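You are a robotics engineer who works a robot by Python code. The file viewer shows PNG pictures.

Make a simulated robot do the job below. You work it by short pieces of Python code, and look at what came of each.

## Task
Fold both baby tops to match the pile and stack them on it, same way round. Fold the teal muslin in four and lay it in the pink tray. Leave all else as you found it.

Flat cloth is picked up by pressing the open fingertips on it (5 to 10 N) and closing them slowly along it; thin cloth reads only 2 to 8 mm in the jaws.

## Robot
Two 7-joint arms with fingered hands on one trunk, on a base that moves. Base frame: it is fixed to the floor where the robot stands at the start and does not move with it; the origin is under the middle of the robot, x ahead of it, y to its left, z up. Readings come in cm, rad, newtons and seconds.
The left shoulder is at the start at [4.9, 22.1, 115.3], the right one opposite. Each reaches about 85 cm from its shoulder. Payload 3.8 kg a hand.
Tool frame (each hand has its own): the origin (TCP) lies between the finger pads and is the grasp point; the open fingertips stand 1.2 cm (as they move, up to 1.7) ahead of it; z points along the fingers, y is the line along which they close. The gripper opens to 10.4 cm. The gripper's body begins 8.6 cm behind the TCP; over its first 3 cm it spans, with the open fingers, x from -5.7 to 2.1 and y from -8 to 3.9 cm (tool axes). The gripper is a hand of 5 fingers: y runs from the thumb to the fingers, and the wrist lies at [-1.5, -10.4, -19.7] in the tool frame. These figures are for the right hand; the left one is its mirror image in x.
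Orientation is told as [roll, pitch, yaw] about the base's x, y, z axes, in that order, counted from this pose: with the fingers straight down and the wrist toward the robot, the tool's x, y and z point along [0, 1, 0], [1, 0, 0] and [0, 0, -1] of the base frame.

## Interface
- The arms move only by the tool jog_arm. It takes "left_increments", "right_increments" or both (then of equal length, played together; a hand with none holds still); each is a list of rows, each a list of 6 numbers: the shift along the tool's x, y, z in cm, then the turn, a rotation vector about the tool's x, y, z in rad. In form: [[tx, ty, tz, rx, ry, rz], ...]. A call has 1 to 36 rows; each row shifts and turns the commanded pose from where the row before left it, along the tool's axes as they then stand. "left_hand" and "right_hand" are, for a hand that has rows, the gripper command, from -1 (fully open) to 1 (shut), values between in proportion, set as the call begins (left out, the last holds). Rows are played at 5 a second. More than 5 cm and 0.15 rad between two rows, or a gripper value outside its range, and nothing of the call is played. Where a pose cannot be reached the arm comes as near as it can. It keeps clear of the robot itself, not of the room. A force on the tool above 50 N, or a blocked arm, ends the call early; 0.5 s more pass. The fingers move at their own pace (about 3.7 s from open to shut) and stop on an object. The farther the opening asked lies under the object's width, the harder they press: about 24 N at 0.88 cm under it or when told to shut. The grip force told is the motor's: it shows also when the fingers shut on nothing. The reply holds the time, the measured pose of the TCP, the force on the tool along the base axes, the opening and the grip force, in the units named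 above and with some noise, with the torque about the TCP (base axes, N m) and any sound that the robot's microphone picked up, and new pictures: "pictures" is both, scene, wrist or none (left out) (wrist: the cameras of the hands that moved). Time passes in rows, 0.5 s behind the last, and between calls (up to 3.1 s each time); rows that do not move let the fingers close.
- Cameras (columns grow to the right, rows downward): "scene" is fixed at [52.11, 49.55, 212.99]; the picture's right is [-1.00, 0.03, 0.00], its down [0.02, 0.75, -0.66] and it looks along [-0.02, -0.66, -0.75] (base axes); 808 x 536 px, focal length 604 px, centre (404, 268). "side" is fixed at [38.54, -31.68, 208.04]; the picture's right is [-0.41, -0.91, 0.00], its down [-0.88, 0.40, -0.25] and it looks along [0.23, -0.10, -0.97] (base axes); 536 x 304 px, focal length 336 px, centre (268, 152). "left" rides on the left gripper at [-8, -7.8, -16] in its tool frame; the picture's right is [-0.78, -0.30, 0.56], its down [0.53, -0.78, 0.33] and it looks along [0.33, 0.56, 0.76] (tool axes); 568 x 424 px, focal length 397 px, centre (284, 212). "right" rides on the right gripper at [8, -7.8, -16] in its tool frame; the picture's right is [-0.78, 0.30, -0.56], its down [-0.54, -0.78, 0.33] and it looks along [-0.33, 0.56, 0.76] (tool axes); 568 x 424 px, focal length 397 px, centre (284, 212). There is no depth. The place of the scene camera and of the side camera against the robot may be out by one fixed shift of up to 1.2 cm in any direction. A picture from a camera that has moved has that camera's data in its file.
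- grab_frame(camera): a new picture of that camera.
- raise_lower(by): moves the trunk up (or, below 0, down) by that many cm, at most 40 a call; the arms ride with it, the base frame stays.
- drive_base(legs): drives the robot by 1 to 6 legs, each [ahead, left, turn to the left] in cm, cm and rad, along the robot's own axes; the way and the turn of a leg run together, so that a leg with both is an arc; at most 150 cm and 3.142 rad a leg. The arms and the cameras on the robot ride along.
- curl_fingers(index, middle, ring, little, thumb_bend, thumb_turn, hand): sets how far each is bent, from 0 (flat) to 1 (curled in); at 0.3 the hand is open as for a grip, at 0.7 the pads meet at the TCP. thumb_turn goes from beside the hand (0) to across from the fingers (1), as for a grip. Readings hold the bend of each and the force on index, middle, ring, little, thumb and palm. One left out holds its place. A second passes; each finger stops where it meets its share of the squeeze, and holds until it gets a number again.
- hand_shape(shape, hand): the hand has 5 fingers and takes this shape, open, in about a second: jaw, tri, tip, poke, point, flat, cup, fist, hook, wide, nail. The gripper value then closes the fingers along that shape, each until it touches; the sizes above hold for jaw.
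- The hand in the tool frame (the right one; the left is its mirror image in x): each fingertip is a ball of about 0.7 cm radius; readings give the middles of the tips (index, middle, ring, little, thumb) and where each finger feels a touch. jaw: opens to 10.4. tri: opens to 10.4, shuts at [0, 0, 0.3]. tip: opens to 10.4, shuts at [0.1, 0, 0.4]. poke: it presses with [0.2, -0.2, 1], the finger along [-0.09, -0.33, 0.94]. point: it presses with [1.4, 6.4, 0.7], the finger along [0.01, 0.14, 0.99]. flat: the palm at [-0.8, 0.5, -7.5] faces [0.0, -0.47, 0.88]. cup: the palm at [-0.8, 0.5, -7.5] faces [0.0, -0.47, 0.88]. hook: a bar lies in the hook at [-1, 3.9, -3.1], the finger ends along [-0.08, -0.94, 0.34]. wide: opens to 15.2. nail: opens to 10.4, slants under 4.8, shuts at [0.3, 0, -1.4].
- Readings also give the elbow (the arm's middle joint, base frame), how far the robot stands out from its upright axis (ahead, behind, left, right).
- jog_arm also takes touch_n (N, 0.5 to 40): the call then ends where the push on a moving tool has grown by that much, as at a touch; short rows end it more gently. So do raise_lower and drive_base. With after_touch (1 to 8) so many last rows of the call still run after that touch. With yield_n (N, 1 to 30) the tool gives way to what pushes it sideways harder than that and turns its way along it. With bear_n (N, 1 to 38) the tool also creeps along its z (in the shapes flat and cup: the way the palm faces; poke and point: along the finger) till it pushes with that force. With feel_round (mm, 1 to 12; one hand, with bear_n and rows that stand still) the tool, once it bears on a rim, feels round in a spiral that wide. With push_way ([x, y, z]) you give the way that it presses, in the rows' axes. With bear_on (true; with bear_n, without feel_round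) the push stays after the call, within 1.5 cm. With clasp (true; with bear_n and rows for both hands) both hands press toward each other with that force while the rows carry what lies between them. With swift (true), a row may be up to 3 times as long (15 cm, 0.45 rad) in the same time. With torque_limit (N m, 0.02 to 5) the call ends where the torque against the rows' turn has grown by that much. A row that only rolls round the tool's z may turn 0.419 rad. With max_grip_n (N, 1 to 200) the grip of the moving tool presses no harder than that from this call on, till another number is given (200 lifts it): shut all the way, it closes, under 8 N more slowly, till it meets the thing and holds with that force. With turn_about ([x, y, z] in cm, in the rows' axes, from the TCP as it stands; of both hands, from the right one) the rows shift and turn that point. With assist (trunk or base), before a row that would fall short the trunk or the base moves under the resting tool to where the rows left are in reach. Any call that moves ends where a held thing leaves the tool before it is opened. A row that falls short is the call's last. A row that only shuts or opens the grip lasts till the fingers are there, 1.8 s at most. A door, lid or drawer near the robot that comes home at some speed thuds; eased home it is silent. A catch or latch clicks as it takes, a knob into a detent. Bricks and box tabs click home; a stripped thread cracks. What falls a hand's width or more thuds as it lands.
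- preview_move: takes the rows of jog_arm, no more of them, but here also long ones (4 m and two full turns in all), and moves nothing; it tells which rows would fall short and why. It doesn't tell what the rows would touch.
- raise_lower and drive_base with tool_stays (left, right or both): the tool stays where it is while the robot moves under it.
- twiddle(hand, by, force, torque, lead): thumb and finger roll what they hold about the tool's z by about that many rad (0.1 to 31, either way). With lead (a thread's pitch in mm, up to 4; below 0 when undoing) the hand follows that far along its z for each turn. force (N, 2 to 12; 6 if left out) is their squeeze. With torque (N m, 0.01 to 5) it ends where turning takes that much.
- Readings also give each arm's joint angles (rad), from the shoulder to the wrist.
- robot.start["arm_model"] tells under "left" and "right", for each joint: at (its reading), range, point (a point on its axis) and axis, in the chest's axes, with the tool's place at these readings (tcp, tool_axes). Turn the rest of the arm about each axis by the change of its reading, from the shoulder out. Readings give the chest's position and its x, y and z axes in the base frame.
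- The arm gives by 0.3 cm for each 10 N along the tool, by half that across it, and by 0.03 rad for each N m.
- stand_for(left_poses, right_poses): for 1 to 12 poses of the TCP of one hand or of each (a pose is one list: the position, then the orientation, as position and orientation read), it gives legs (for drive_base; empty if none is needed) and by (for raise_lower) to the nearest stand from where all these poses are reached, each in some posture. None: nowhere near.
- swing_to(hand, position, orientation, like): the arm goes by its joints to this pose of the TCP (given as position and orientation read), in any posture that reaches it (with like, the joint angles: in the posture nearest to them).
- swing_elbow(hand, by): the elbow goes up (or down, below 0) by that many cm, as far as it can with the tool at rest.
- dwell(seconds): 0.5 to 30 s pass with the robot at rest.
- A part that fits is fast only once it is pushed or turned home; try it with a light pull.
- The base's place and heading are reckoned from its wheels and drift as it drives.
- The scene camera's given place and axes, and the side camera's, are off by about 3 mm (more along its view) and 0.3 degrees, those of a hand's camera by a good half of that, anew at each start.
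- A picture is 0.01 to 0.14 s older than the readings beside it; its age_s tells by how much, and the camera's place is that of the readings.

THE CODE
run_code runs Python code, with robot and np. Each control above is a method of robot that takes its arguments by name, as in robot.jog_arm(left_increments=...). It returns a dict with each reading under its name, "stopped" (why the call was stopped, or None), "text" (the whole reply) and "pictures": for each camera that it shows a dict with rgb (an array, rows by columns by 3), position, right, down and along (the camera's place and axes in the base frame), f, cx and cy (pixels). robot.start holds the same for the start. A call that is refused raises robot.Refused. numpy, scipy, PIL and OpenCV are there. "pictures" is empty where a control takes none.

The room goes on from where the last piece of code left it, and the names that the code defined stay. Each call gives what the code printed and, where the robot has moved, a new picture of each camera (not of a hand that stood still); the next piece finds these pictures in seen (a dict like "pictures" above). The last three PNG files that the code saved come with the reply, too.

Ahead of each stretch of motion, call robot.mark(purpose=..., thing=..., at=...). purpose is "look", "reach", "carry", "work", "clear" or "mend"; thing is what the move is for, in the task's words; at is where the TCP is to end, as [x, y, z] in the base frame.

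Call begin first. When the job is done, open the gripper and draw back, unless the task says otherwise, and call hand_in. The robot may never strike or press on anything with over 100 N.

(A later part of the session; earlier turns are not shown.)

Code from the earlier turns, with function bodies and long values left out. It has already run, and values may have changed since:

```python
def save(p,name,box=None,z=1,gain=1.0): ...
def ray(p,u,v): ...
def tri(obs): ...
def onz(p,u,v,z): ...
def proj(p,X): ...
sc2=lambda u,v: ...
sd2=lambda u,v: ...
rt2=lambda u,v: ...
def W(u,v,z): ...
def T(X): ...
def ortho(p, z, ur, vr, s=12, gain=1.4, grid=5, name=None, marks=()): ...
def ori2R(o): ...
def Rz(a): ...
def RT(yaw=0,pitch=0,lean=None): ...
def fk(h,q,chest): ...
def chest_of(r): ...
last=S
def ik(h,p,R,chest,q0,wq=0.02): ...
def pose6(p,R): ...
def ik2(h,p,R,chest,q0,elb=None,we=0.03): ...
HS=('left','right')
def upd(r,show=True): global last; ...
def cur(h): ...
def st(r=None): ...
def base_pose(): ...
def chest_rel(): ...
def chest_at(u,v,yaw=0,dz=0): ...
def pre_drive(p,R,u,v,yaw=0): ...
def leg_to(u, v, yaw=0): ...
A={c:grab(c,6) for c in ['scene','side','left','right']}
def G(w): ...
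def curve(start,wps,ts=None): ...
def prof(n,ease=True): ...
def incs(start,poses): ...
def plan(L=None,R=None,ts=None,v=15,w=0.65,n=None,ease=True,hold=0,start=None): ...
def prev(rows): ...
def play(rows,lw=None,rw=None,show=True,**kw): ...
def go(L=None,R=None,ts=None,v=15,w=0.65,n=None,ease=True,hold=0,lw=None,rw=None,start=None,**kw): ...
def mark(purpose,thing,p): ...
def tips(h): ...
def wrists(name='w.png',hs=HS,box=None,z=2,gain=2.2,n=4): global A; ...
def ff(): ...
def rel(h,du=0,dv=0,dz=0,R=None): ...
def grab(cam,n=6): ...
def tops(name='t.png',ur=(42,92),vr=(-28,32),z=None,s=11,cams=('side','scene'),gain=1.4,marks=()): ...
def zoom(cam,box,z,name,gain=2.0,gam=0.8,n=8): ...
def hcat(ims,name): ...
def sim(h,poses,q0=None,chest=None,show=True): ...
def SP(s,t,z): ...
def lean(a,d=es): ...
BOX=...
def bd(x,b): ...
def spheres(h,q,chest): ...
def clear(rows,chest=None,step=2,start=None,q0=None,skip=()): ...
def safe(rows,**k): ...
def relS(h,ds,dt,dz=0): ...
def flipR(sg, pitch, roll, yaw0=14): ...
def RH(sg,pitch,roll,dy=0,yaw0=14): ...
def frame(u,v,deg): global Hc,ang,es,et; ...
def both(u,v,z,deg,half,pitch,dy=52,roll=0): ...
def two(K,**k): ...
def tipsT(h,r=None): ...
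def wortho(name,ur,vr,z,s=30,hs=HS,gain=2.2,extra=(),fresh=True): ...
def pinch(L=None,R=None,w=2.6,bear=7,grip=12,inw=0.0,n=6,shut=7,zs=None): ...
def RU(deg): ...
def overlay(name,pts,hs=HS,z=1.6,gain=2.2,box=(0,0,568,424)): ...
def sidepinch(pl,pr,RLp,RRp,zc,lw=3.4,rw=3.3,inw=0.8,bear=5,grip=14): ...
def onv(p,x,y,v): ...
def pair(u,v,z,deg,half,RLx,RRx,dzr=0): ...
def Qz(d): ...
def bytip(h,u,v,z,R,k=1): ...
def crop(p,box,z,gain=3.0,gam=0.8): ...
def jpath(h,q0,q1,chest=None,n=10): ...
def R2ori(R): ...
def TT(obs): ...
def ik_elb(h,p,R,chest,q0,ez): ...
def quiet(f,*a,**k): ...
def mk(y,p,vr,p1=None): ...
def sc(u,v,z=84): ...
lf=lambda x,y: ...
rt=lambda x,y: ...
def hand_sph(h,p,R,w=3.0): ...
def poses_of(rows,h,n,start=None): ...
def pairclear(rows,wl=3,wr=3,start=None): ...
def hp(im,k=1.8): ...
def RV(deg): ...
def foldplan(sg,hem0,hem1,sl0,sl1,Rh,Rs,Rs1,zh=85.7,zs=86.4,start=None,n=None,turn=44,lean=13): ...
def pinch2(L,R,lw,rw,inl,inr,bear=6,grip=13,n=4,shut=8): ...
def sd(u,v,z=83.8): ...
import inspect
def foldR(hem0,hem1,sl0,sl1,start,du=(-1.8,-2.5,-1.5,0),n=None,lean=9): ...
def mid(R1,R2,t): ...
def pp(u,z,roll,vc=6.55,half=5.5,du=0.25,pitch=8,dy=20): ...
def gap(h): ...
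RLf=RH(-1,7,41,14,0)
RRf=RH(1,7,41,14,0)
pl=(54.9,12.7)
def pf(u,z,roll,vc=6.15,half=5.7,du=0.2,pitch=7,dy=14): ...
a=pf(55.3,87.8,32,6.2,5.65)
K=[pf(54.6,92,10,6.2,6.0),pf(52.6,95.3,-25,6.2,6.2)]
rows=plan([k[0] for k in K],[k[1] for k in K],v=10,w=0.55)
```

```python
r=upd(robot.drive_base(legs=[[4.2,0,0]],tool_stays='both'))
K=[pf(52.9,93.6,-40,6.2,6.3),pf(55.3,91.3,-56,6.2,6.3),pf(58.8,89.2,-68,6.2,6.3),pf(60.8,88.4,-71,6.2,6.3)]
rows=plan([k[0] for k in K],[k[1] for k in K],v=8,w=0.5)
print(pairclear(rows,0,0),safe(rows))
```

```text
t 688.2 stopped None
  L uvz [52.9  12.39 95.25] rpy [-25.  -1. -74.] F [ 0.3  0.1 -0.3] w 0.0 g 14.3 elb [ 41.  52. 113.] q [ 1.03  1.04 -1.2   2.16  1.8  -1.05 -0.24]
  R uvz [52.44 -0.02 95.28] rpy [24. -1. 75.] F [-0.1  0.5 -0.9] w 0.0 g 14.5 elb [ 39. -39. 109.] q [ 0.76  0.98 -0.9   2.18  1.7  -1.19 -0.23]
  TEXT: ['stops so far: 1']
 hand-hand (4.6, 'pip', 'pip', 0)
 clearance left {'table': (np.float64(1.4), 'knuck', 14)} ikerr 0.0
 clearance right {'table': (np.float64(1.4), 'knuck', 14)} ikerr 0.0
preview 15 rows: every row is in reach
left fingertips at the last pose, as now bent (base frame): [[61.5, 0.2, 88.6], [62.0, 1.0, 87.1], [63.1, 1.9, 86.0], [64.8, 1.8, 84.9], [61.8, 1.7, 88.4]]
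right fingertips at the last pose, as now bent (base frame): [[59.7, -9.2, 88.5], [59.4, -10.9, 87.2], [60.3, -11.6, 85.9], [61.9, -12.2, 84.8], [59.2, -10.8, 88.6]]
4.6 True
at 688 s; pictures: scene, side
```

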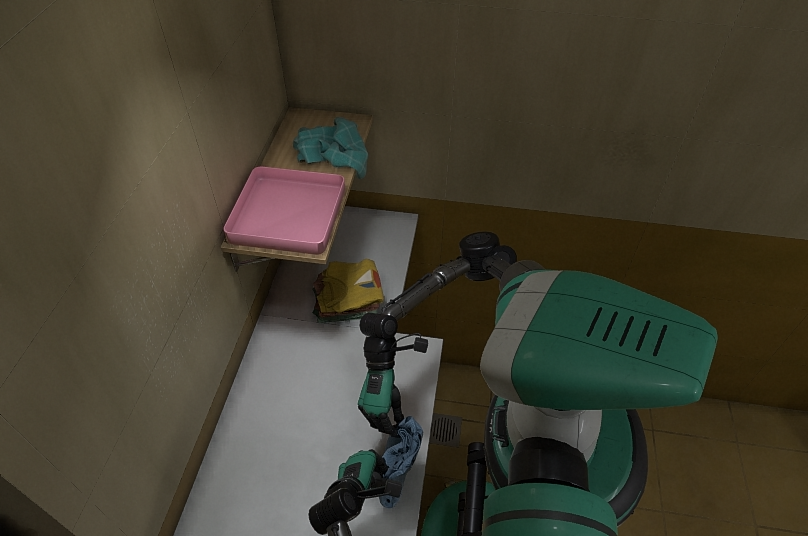

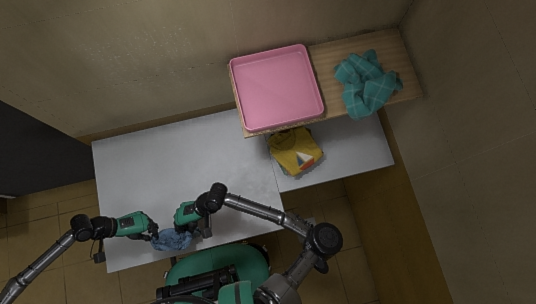

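```python
play(rows)
wrists('w.png')
tops('t.png',ur=(42,74),vr=(-10,22),z=85,s=18,gain=1.7)
```

```text
t 692.0 stopped None
  L uvz [60.97 12.47 88.46] rpy [-69.  11. -79.] F [-0.3  0.5  0.1] w 0.0 g 14.0 elb [ 49.  38. 107.] q [ 1.03  0.42 -1.25  0.94  2.21 -1.68 -0.43]
  R uvz [60.57 -0.09 88.4 ] rpy [69. 11. 79.] F [-0.7  0.5 -0.2] w 0.0 g 13.7 elb [ 48. -25. 104.] q [ 0.93  0.4  -1.03  0.97  2.02 -1.75 -0.38]
  TEXT: ["left joints allow a turn about the tool's z of: [0.524, -2.443]", "right joints allow a turn about the tool's z of: [2.443, -0.524]", 'stops so far: 1']
at 692 s; pictures: scene, right, left, side, w.png, t.png
```

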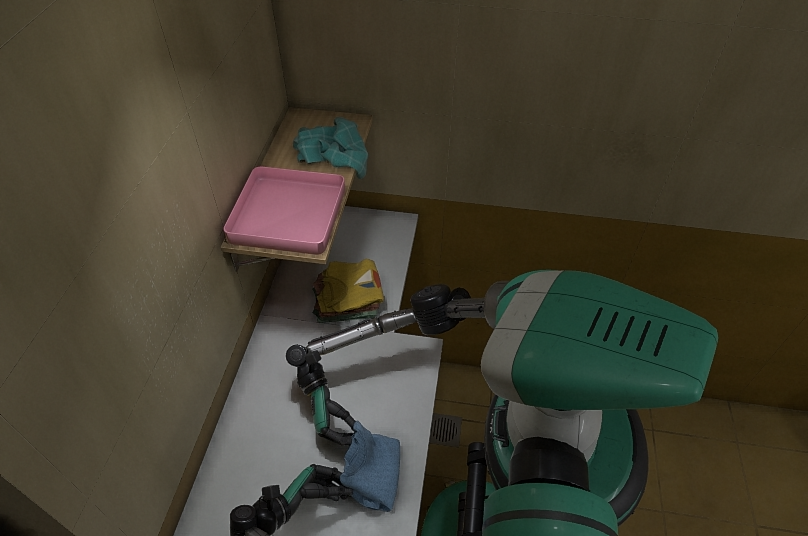

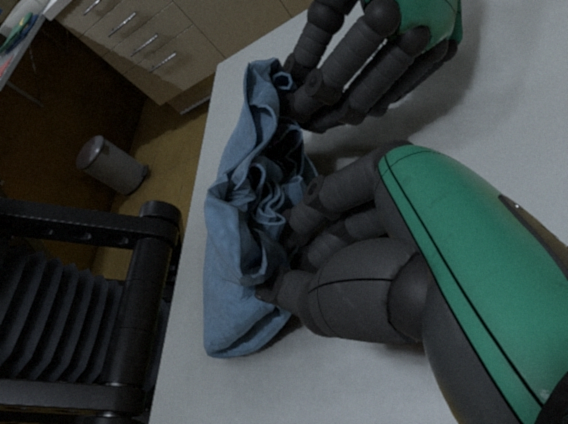

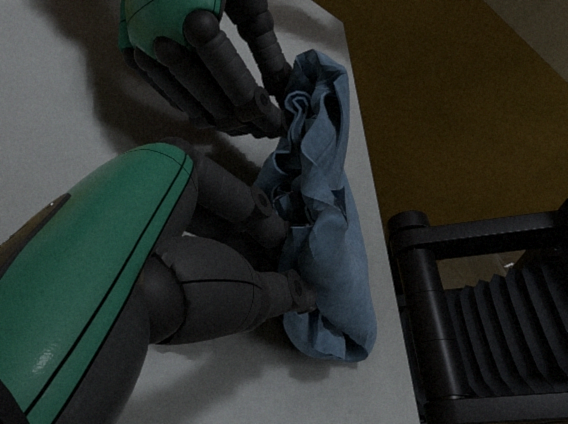

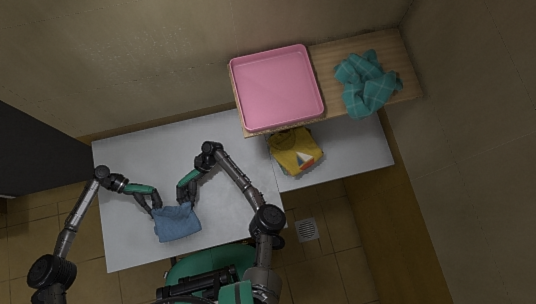

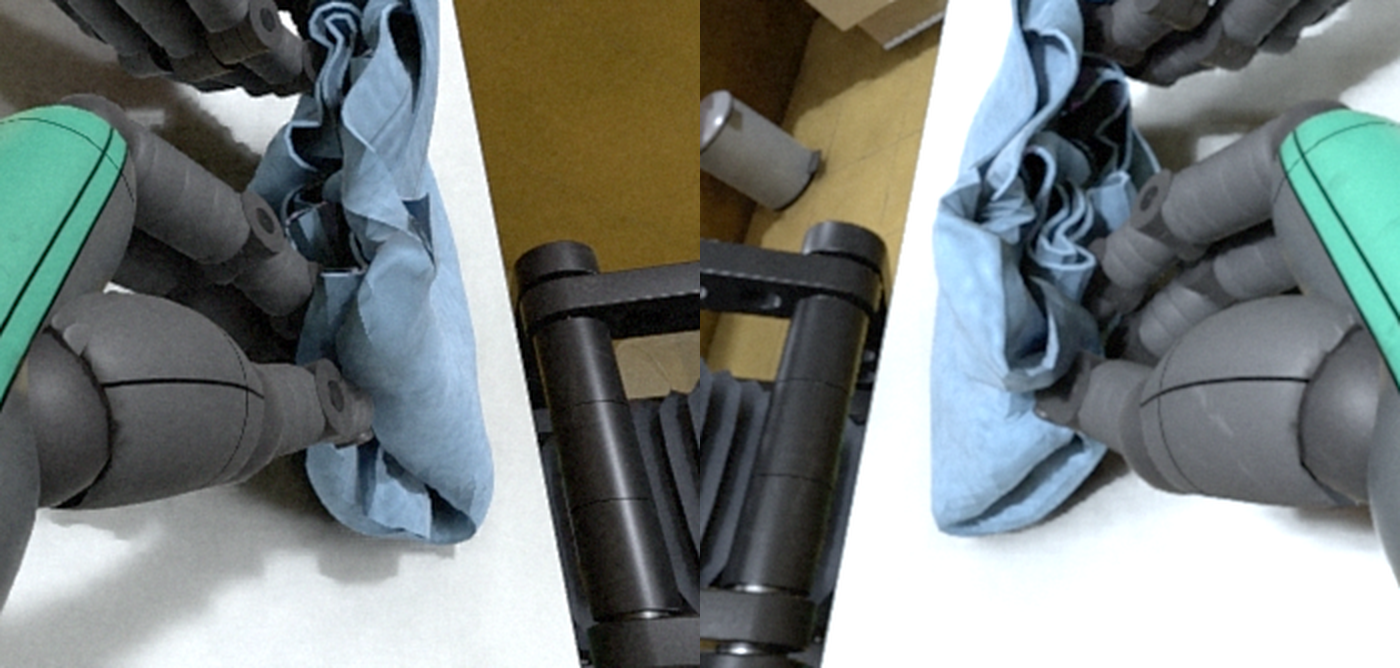

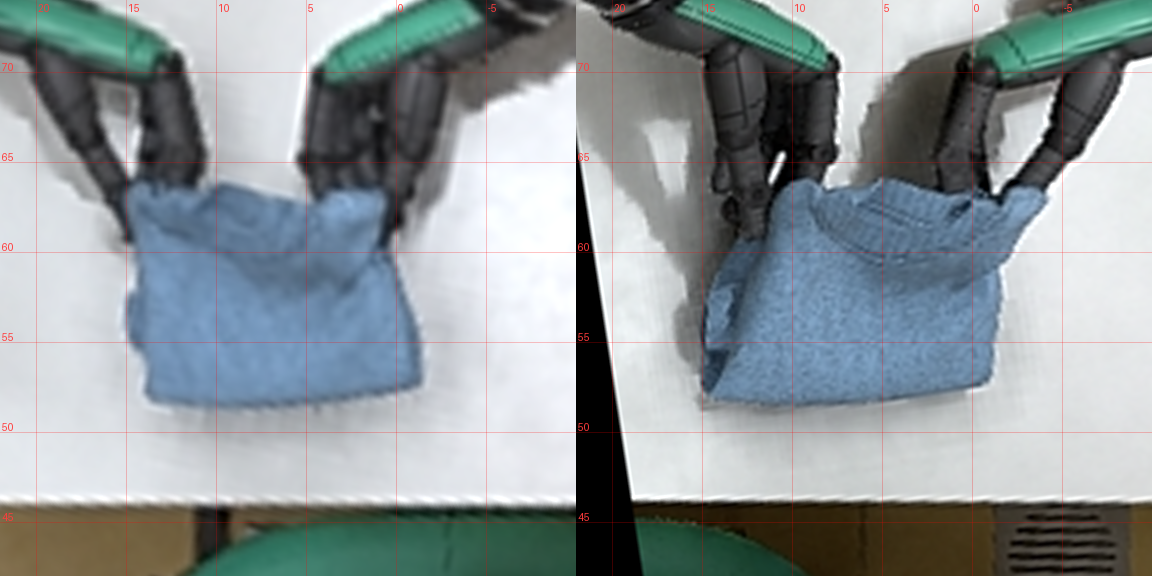

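```python
K=[pf(61.9,88.3,-71,6.2,6.45),pf(64.2,88.3,-70,6.2,7.0),pf(66.3,88.6,-62,6.2,9.2),pf(66.3,89.3,-42,6.2,11.8)]
rows=plan([k[0] for k in K],[k[1] for k in K],ts=[0.25,0.5,0.75,1],n=14)
ok=safe(rows);print(pairclear(rows,2.8,2.8),ok)
if ok:
    mark('clear','folded blue top',K[-1][0][0])
    play(rows,lw=2.8,rw=2.8)
    wrists('w.png')
    tops('t.png',ur=(42,74),vr=(-10,22),z=85,s=18,gain=1.7)
```

```text
clearance left {'table': (np.float64(1.4), 'knuck', 4)} ikerr 0.0
 clearance right {'table': (np.float64(1.4), 'knuck', 4)} ikerr 0.0
preview 14 rows: every row is in reach
left fingertips at the last pose, as now bent (base frame): [[67.9, 4.6, 89.3], [69.1, 5.3, 88.1], [70.7, 6.1, 87.6], [72.7, 6.0, 87.4], [68.3, 6.2, 89.1]]
right fingertips at the last pose, as now bent (base frame): [[64.1, -15.6, 89.3], [64.5, -17.4, 88.2], [65.8, -18.2, 87.5], [67.8, -18.9, 87.4], [63.6, -17.2, 89.3]]
 hand-hand (3.9, 'pip', 'pip', 0)
3.9 True
t 695.8 stopped None
  L uvz [66.46 17.99 89.32] rpy [-40.   4. -75.] F [0.1 0.2 0. ] w 2.7 g 0.1 elb [ 48.  44. 110.] q [ 1.12  0.65 -1.24  1.2   2.06 -1.45 -0.66]
  R uvz [66.04 -5.62 89.35] rpy [41.  4. 75.] F [-0.2  0.1 -0.4] w 2.94 g 0.1 elb [ 47. -31. 108.] q [ 0.98  0.62 -1.    1.22  1.9  -1.56 -0.61]
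  TEXT: ["left joints allow a turn about the tool's z of: [0.698, -3.142]", "right joints allow a turn about the tool's z of: [3.142, -0.698]", 'stops so far: 1']
at 696 s; pictures: scene, right, left, side, w.png, t.png
```

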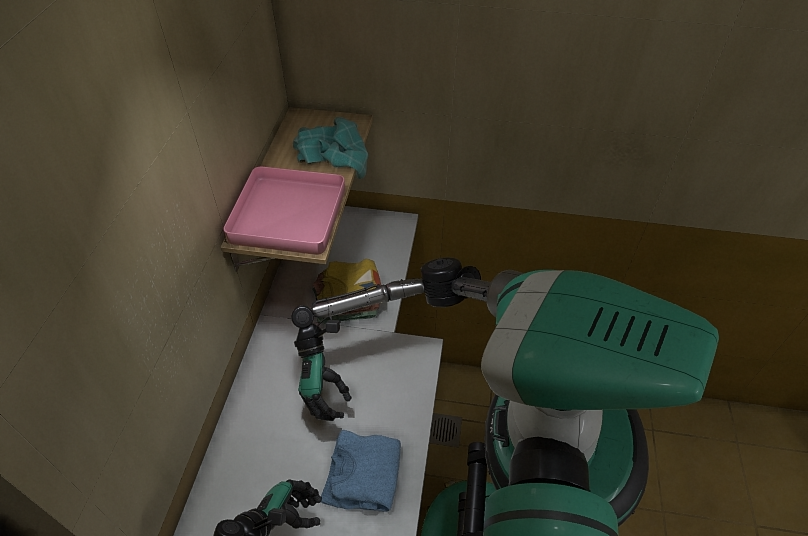

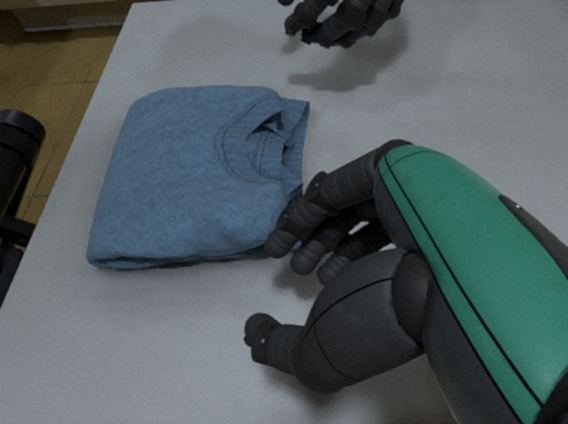

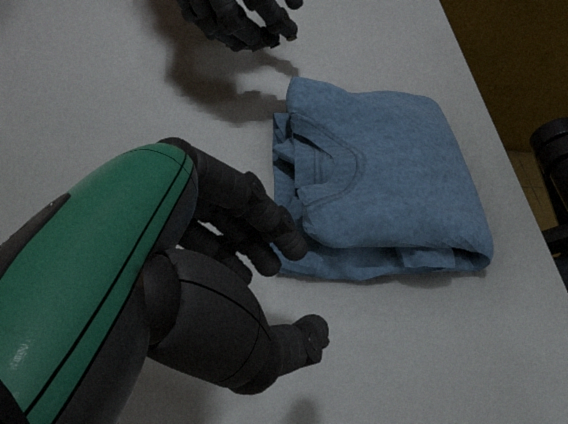

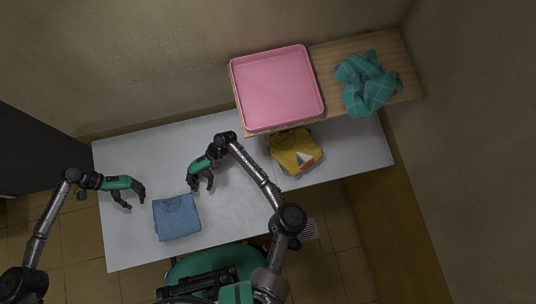

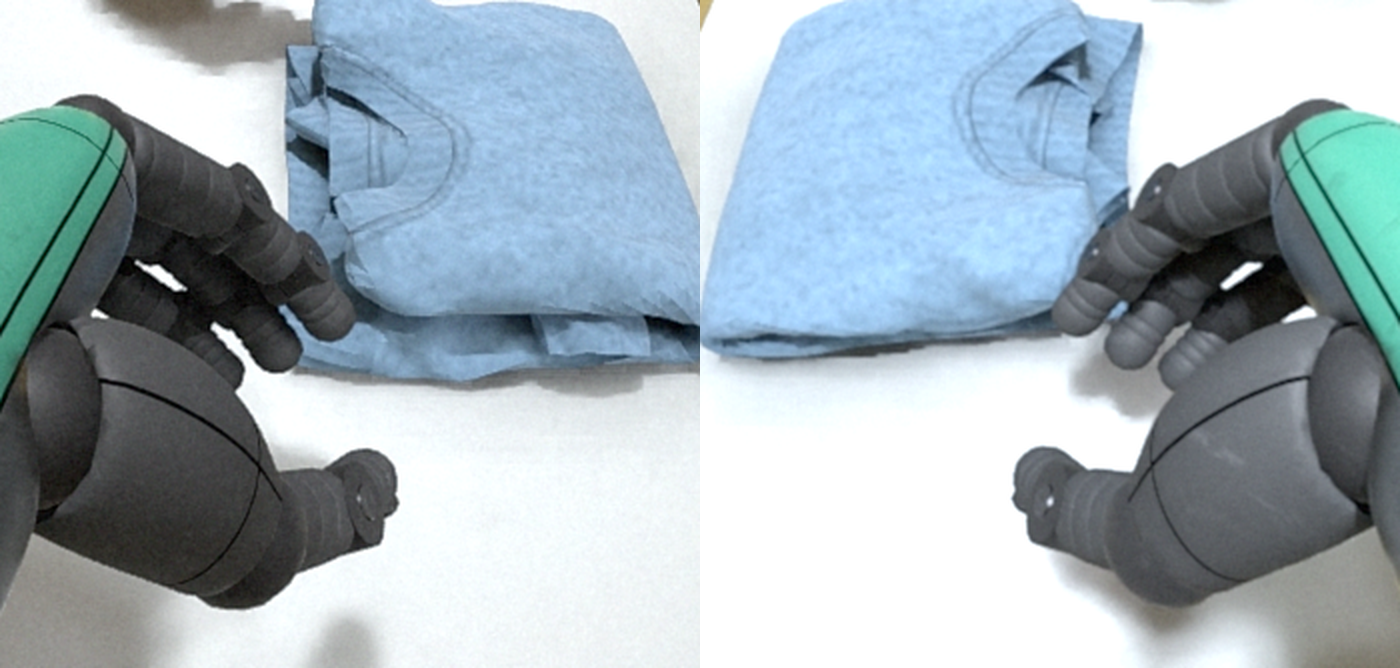

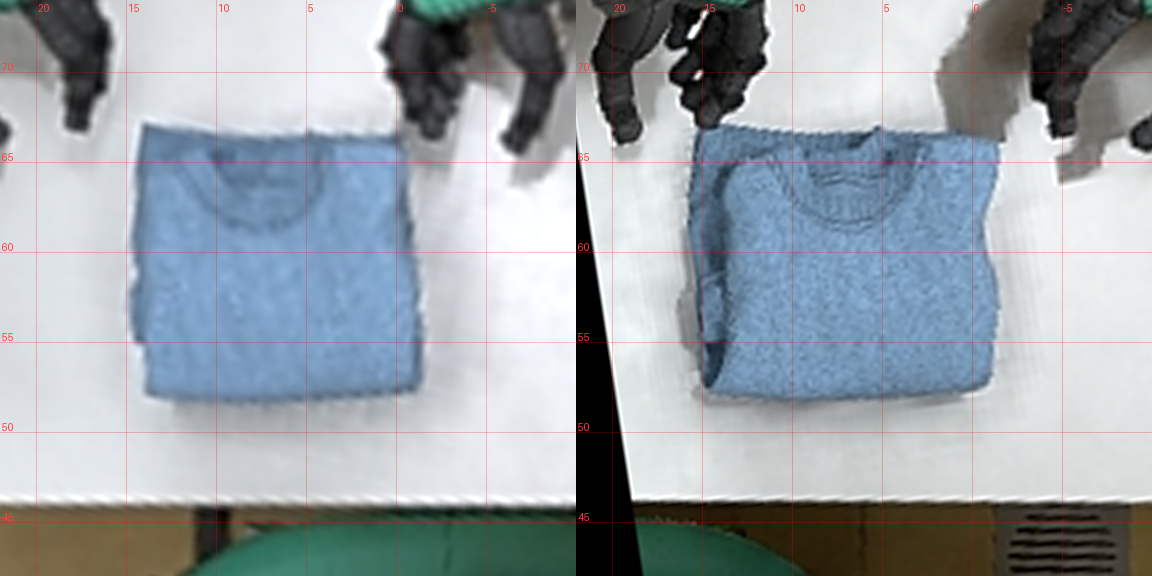

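```python
A['side']=grab('side',8);A['scene']=grab('scene',8)
hcat([ortho(A[c],88,(56,90),(-60,-24),18,2.0) for c in ('side','scene')],'p.png')
print(BOX)
def pile_pose(s,z,roll,c=(72.9,-40.9),deg=17,half=5.8,pitch=7,dy=14,pr=None):
    d=np.array([np.cos(np.radians(deg)),np.sin(np.radians(deg))]);n=np.array([-d[1],d[0]]);m=np.array(c)+s*d
    return (W(*(m+half*n),z),RH(-1,pitch,roll,dy,deg)),(W(*(m-half*n),z),RH(1,pr or pitch,roll,dy,deg))
def rate(h,poses,chest,q0):
    q=np.array(q0);worst=(99,);em=0;qs=[]
    for p,R in poses:
        q,e=ik2(h,p,R,chest,q);em=max(em,e);qs.append(q)
        for n_,c,r_ in spheres(h,q,chest):
            for bn,b in BOX.items():
                d=bd(T(c),b)-r_
                if d<worst[0]: worst=(round(d,1),n_,bn)
    return worst,round(em,2),np.round(qs[-1],2)
for roll in (25,35):
  for b in ((23,-16,0),(23,-22,0),(23,-28,0),(23,-20,-10),(22,-24,8)):
    ch=chest_at(*b)
    P=[pile_pose(-7,99,roll+15),pile_pose(-2,95,roll+8),pile_pose(2.5,91,roll)]
    print(roll,b,[rate(h,[x[i] for x in P],ch,[0.8,0.7,-1.0,1.7,0.9,-0.8,-0.4]) for i,h in enumerate(HS)])
```

```text
{'shelf': ([71.6, -80, 115.2], [98, -23.7, 117.6]), 'tray': ([72.2, -47, 117.4], [94.5, -24.6, 121.6]), 'wall': ([95.3, -100, 0], [120, 36, 250]), 'rwall': ([-50, -100, 0], [120, -77.5, 250]), 'table': ([46, -31.8, 79], [96, 34, 82.9]), 'stable': ([58.6, -77, 79], [96, -31.8, 82.9]), 'strutL0': ([91, -29.3, 107.2], [96, -26.900000000000002, 115.5]), 'strutL1': ([86, -29.3, 109.4], [91, -26.900000000000002, 115.5]), 'strutL2': ([81, -29.3, 111.8], [86, -26.900000000000002, 115.5]), 'strutL3': ([76, -29.3, 114], [81, -26.900000000000002, 115.5]), 'strutR0': ([91, -74.2, 107.2], [96, -71.8, 115.5]), 'strutR1': ([86, -74.2, 109.4], [91, -71.8, 115.5]), 'strutR2': ([81, -74.2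, 111.8], [86, -71.8, 115.5]), 'strutR3': ([76, -74.2, 114], [81, -71.8, 115.5])}
25 (23, -16, 0) [((np.float64(7.6), 'wrist', 'shelf'), np.float64(0.0), array([ 1.06,  0.11, -1.38,  1.53,  0.31, -0.93,  0.34])), ((np.float64(2.5), 'wrist', 'shelf'), np.float64(0.0), array([ 0.62,  0.86, -0.39,  1.3 ,  1.84, -1.35, -1.84]))]
25 (23, -22, 0) [((np.float64(7.6), 'wrist', 'shelf'), np.float64(0.0), array([ 0.96,  0.28, -1.27,  1.7 ,  0.33, -0.94,  0.23])), ((np.float64(-2.8), 'elbow', 'rwall'), np.float64(0.0), array([ 0.61,  0.81, -0.44,  1.43,  1.77, -1.25, -1.71]))]
25 (23, -28, 0) [((np.float64(7.6), 'wrist', 'shelf'), np.float64(0.0), array([ 0.85,  0.44, -1.15,  1.84,  0.38, -0.93,  0.1 ])), ((np.float64(-1.8), 'elbow', 'rwall'), np.float64(0.0), array([ 0.63,  0.76, -0.52,  1.52,  1.69, -1.16, -1.58]))]
25 (23, -20, -10) [((np.float64(7.6), 'wrist', 'shelf'), np.float64(0.0), array([ 0.88,  0.41, -1.18,  1.8 ,  0.24, -1.03,  0.3 ])), ((np.float64(2.5), 'wrist', 'shelf'), np.float64(0.0), array([ 0.88,  0.62, -0.68,  1.19,  1.77, -1.31, -1.81]))]
25 (22, -24, 8) [((np.float64(7.6), 'wrist', 'shelf'), np.float64(0.0), array([ 1.02,  0.18, -1.34,  1.59,  0.43, -0.85,  0.14])), ((np.float64(2.5), 'wrist', 'shelf'), np.float64(0.0), array([ 0.37,  0.89, -0.2 ,  1.55,  1.75, -1.22, -1.66]))]
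35 (23, -16, 0) [((np.float64(9.8), 'thumb', 'stable'), np.float64(0.0), array([ 0.98,  0.09, -1.38,  1.56,  0.06, -0.96,  0.34])), ((np.float64(4.6), 'wrist', 'shelf'), np.float64(0.0), array([ 0.45,  0.79, -0.17,  1.38,  1.8 , -1.31, -1.98]))]
35 (23, -22, 0) [((np.float64(8.0), 'elbow', 'table'), np.float64(0.0), array([ 0.86,  0.26, -1.26,  1.74,  0.07, -0.96,  0.21])), ((np.float64(-2.9), 'elbow', 'rwall'), np.float64(0.01), array([ 0.43,  0.75, -0.23,  1.51,  1.73, -1.21, -1.86]))]
35 (23, -28, 0) [((np.float64(7.6), 'elbow', 'table'), np.float64(0.0), array([ 0.73,  0.42, -1.12,  1.88,  0.12, -0.92,  0.07])), ((np.float64(1.0), 'elbow', 'rwall'), np.float64(0.0), array([ 0.45,  0.7 , -0.33,  1.6 ,  1.65, -1.11, -1.74]))]
35 (23, -20, -10) [((np.float64(6.2), 'elbow', 'table'), np.float64(0.0), array([ 0.76,  0.36, -1.14,  1.83, -0.01, -1.04,  0.24])), ((np.float64(4.6), 'wrist', 'shelf'), np.float64(0.0), array([ 0.72,  0.6 , -0.49,  1.28,  1.74, -1.27, -1.94]))]
35 (22, -24, 8) [((np.float64(9.8), 'thumb', 'stable'), np.float64(0.0), array([ 0.93,  0.18, -1.33,  1.64,  0.16, -0.86,  0.15])), ((np.float64(4.6), 'wrist', 'shelf'), np.float64(0.0), array([ 0.21,  0.79, -0.01,  1.62,  1.71, -1.18, -1.81]))]
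at 696 s; pictures: p.png
```

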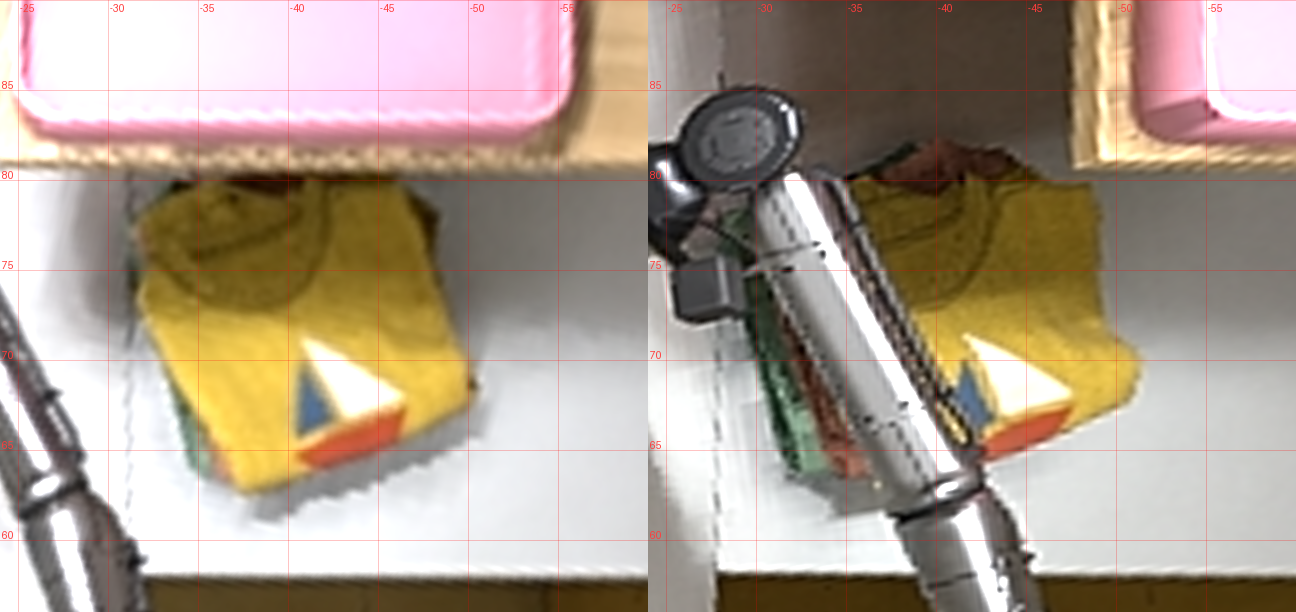

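```python
wortho('o.png',(48,70),(-5,19),83.3,s=26,gain=2.0)
RLc=RH(-1,7,32,16,0);RRc=RH(1,7,32,16,0)
for Rr,m in ((RLc,-1),(RRc,1)):
    print([T(W(0,0,84.3)+Rr@np.array([m*x,y,z])) for x,y,z in ((0,-2.4,0.3),(0.6,2.4,0.4),(-1.1,2.4,0.4))])
L=[(W(63.5,16.3,90),RH(-1,7,-5,15,0)),(W(61,14.0,88.3),RLc)];R=[(W(63.5,-3.8,90),RH(1,7,-5,15,0)),(W(61,-1,88.3),RRc)]
rows=plan(L,R)
print(pairclear(rows,3.4,3.4),safe(rows))
```

```text
[array([-0.24,  2.25, 83.46]), array([ 0.13, -2.5 , 84.26]), array([ 1.52, -2.03, 85.13])]
[array([-0.24, -2.25, 83.46]), array([ 0.13,  2.5 , 84.26]), array([ 1.52,  2.03, 85.13])]
 hand-hand (6.2, 'pip', 'pip', 12)
 clearance left {} ikerr 0.0
 clearance right {} ikerr 0.0
preview 13 rows: every row is in reach
left fingertips at the last pose, as now bent (base frame): [[62.2, 0.7, 88.2], [63.6, 0.8, 89.1], [64.9, 1.0, 90.3], [65.4, 1.3, 92.0], [62.7, 4.9, 87.5]]
right fingertips at the last pose, as now bent (base frame): [[60.4, -9.7, 88.2], [61.7, -10.5, 89.0], [62.7, -11.1, 90.2], [63.2, -11.7, 92.0], [59.3, -13.9, 87.5]]
6.2 True
at 696 s; pictures: scene, side, o.png
```

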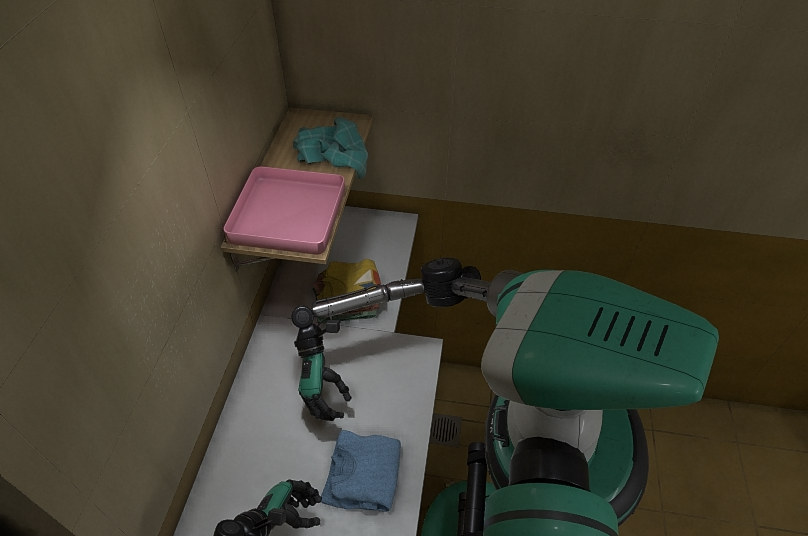

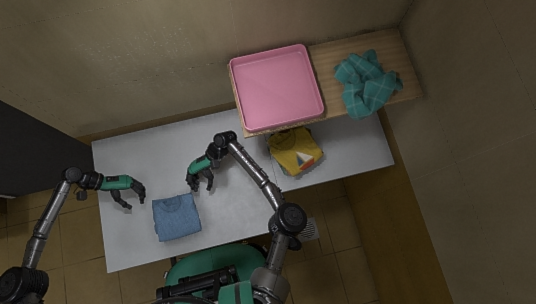

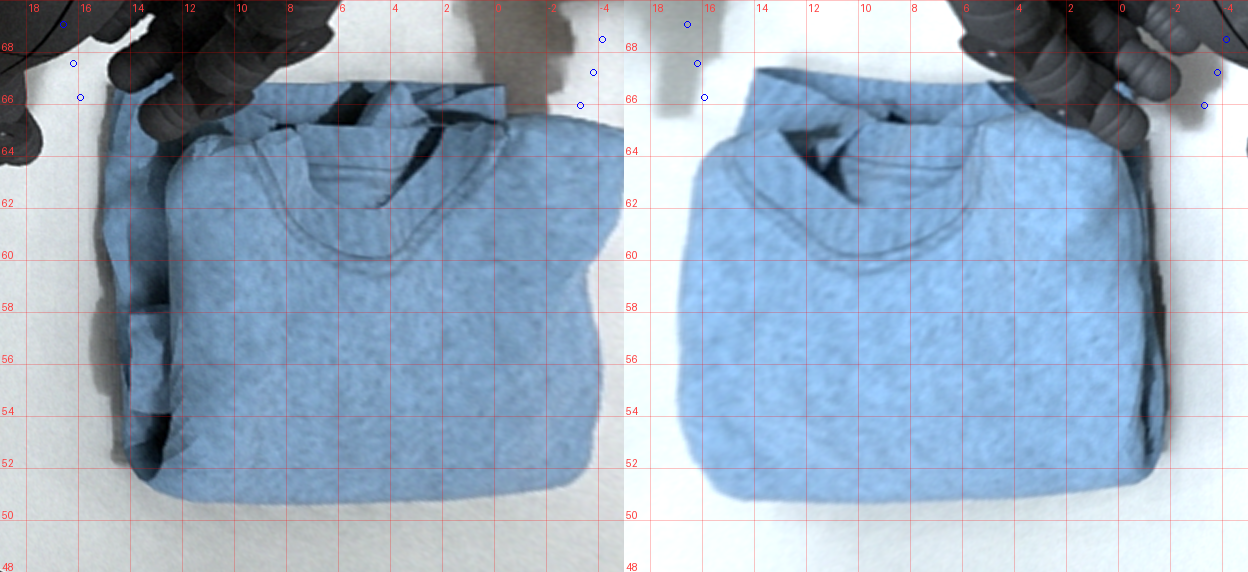

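```python
mark('reach','folded blue top',W(61,13.5,84.3))
play(rows,lw=3.7,rw=3.4,show=False)
sidepinch((60.9,13.5),(60.9,0.15),RLc,RRc,84.5,lw=3.7,rw=3.4,inw=0.9,bear=6,grip=14)
print(gap('left'),gap('right'))
wrists('w0.png')
mark('carry','folded blue top',W(75,-34,91))
rows=plan([rel('left',0,0.1,3.3)],[rel('right',0,-0.1,3.3)],n=4)
play(rows)
print(gap('left'),gap('right'))
wrists('w.png',box=(60,60,508,424),z=1.7)
```

```text
contact [(array([61.22, 13.4 , 84.41]), [1.0, 0.8, 7.4]), (array([61.23,  0.31, 84.43]), [-0.8, -1.3, 9.6])]
t 705.8 stopped None
  L uvz [61.55 12.5  84.32] rpy [ 32. -15. -80.] F [-0.1  1.4  6.5] w 0.0 g 13.8 elb [ 34.  53. 107.] q [ 0.52  1.06 -1.17  2.2   0.28 -0.39 -0.04]
  R uvz [61.49  1.14 84.26] rpy [-32. -15.  81.] F [-1.  -1.4  5.3] w 0.06 g 13.9 elb [ 32. -39. 104.] q [ 0.32  0.98 -0.96  2.2   0.43 -0.44 -0.29]
  TEXT: ["left joints allow a turn about the tool's z of: [4.363, -1.222]", "right joints allow a turn about the tool's z of: [1.047, -4.363]", 'stops so far: 1']
[[-0.74, 1.41, 0.39], [1.09, -0.3, 0.26], [2.83, -0.14, 0.08], [4.32, 0.18, -1.21], [-0.14, 0.0, 0.17]] [[0.64, 1.54, 0.27], [-1.12, 0.67, 0.52], [-2.74, 0.47, 0.08], [-4.19, 0.73, -1.18], [0.11, -0.38, 0.32]]
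(1.41, 13.8) (1.92, 13.9)
t 707.1 stopped None
  L uvz [61.54 12.62 87.31] rpy [ 32. -14. -80.] F [ 0.4 -0.2  0.3] w 0.0 g 14.2 elb [ 34.  53. 109.] q [ 0.58  1.11 -1.17  2.28  0.36 -0.45 -0.05]
  R uvz [61.58  1.07 87.21] rpy [-32. -14.  80.] F [ 0.1  0.  -1.1] w 0.0 g 6.3 elb [ 32. -39. 105.] q [ 0.36  1.01 -0.94  2.27  0.48 -0.51 -0.28]
  TEXT: ["left joints allow a turn about the tool's z of: [4.363, -1.571]", "right joints allow a turn about the tool's z of: [1.222, -4.363]", 'stops so far: 1']
(1.46, 14.2) (1.99, 6.3)
at 707 s; pictures: scene, right, left, side, w0.png, w.png
```

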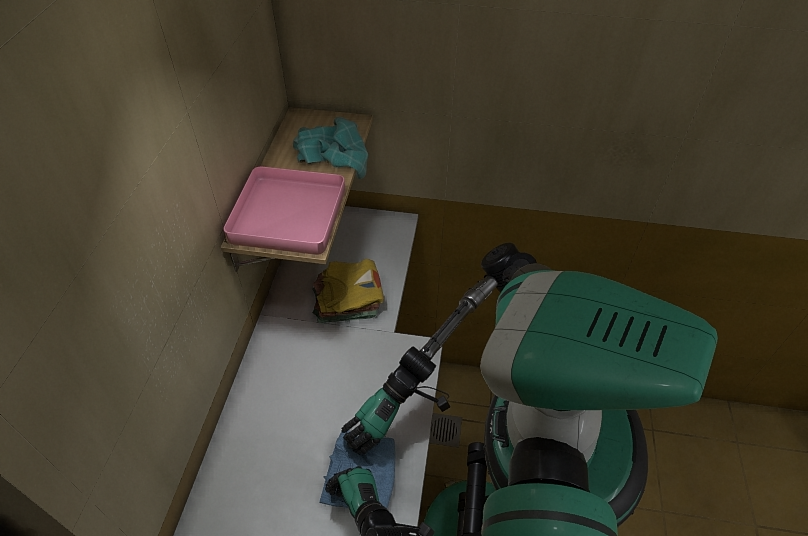

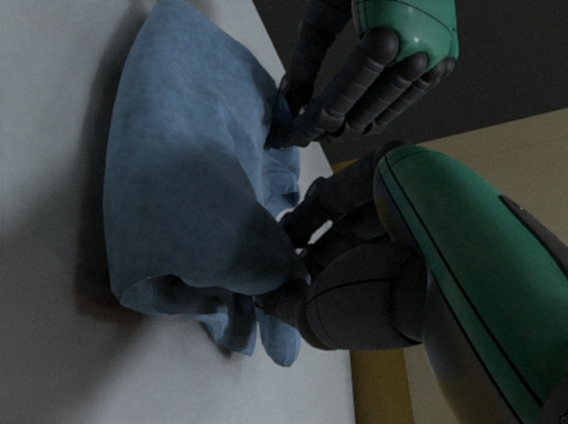

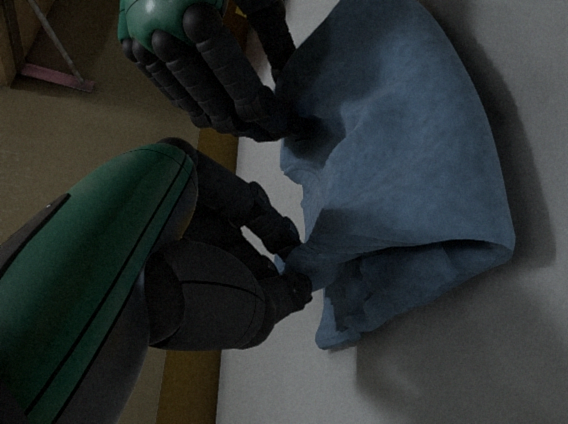

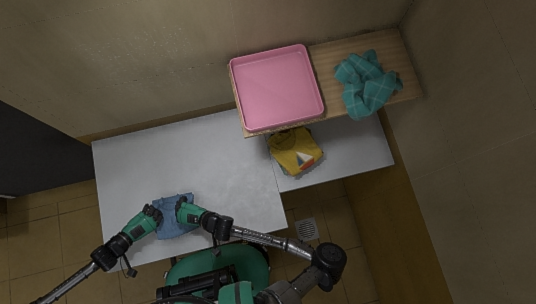

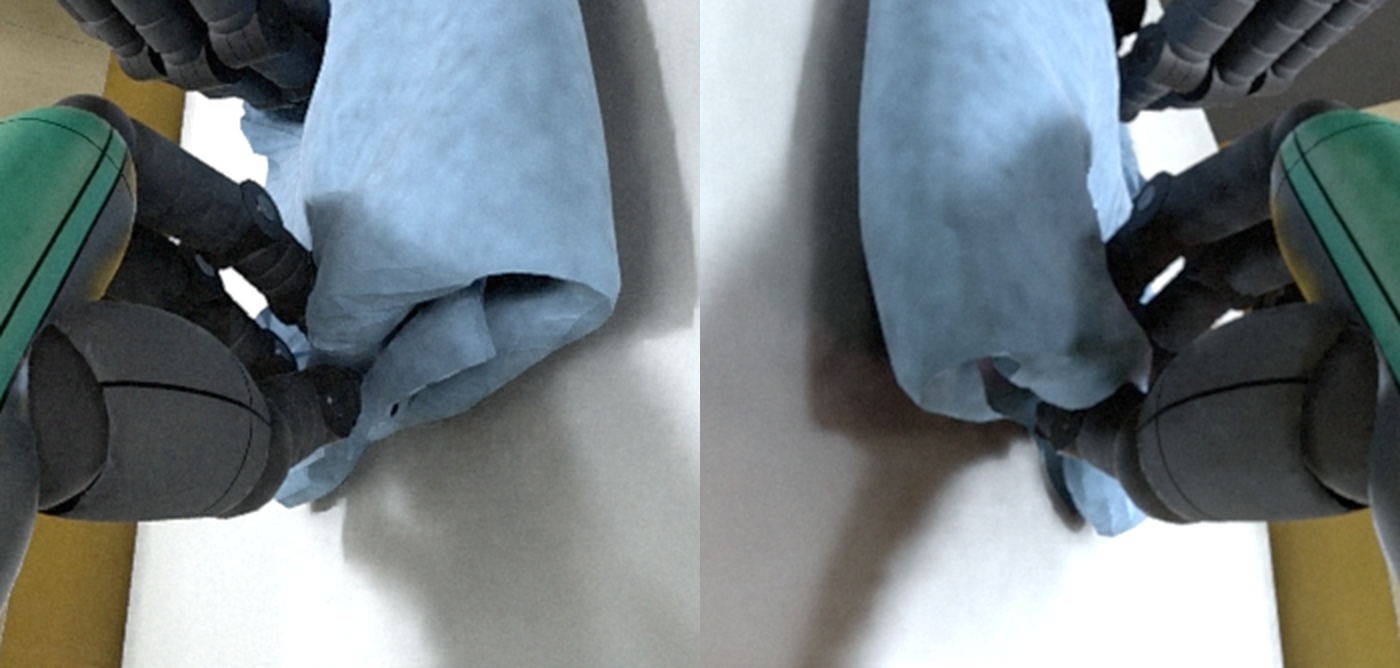

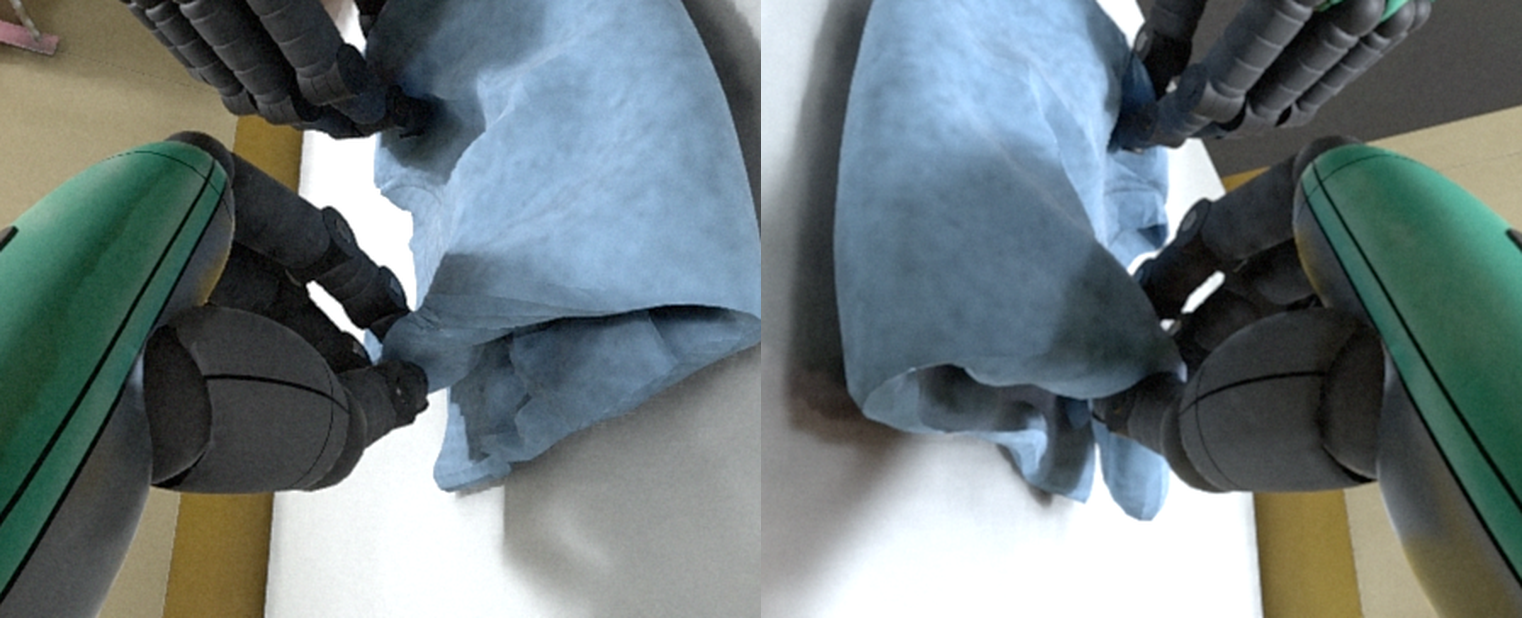

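```python
mark('mend','folded blue top',W(61,13.5,84.3))
rows=plan([(W(61.2,12.8,85.6),RLc)],[(W(61.2,0.8,85.6),RRc)],n=3)
play(rows,show=False)
rows=plan([(W(61.1,13.7,85.8),RLc),(W(60.8,14.8,87.4),RLc)],[(W(61.1,-0.1,85.8),RRc),(W(60.8,-1.2,87.4),RRc)],n=8)
play(rows,lw=4.2,rw=4.2)
print(last['left_fingertips'],last['right_fingertips'])
wrists('w.png',box=(60,60,508,424),z=1.7)
tops('t.png',ur=(46,72),vr=(-8,22),z=84.5,s=20,gain=1.7,marks=[t[:2] for h in HS for t in tipsT(h)])
wortho('o.png',(48,70),(-5,19),83.2,s=26,gain=2.0)
```

```text
t 710.1 stopped None
  L uvz [60.83 14.79 87.43] rpy [ 32. -14. -80.] F [ 0.  -0.3  0.3] w 4.15 g 0.0 elb [ 33.  55. 110.] q [ 0.55  1.2  -1.15  2.31  0.37 -0.38 -0.04]
  R uvz [60.85 -1.2  87.49] rpy [-32. -14.  80.] F [-0.1  0.1 -0.8] w 4.19 g 0.1 elb [ 31. -41. 108.] q [ 0.33  1.12 -0.92  2.31  0.5  -0.44 -0.26]
  TEXT: ["left joints allow a turn about the tool's z of: [4.363, -1.745]", "right joints allow a turn about the tool's z of: [1.222, -4.363]", 'stops so far: 1']
[[-0.56, 2.76, 0.36], [1.15, 2.75, 0.37], [2.7, 2.84, 0.01], [4.2, 2.96, -1.18], [-0.02, -2.89, 0.28]] [[0.61, 2.79, 0.45], [-1.14, 2.79, 0.41], [-2.8, 2.81, -0.04], [-4.18, 3.03, -1.17], [-0.03, -2.83, 0.31]]
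at 710 s; pictures: scene, right, left, side, w.png, t.png, o.png
```

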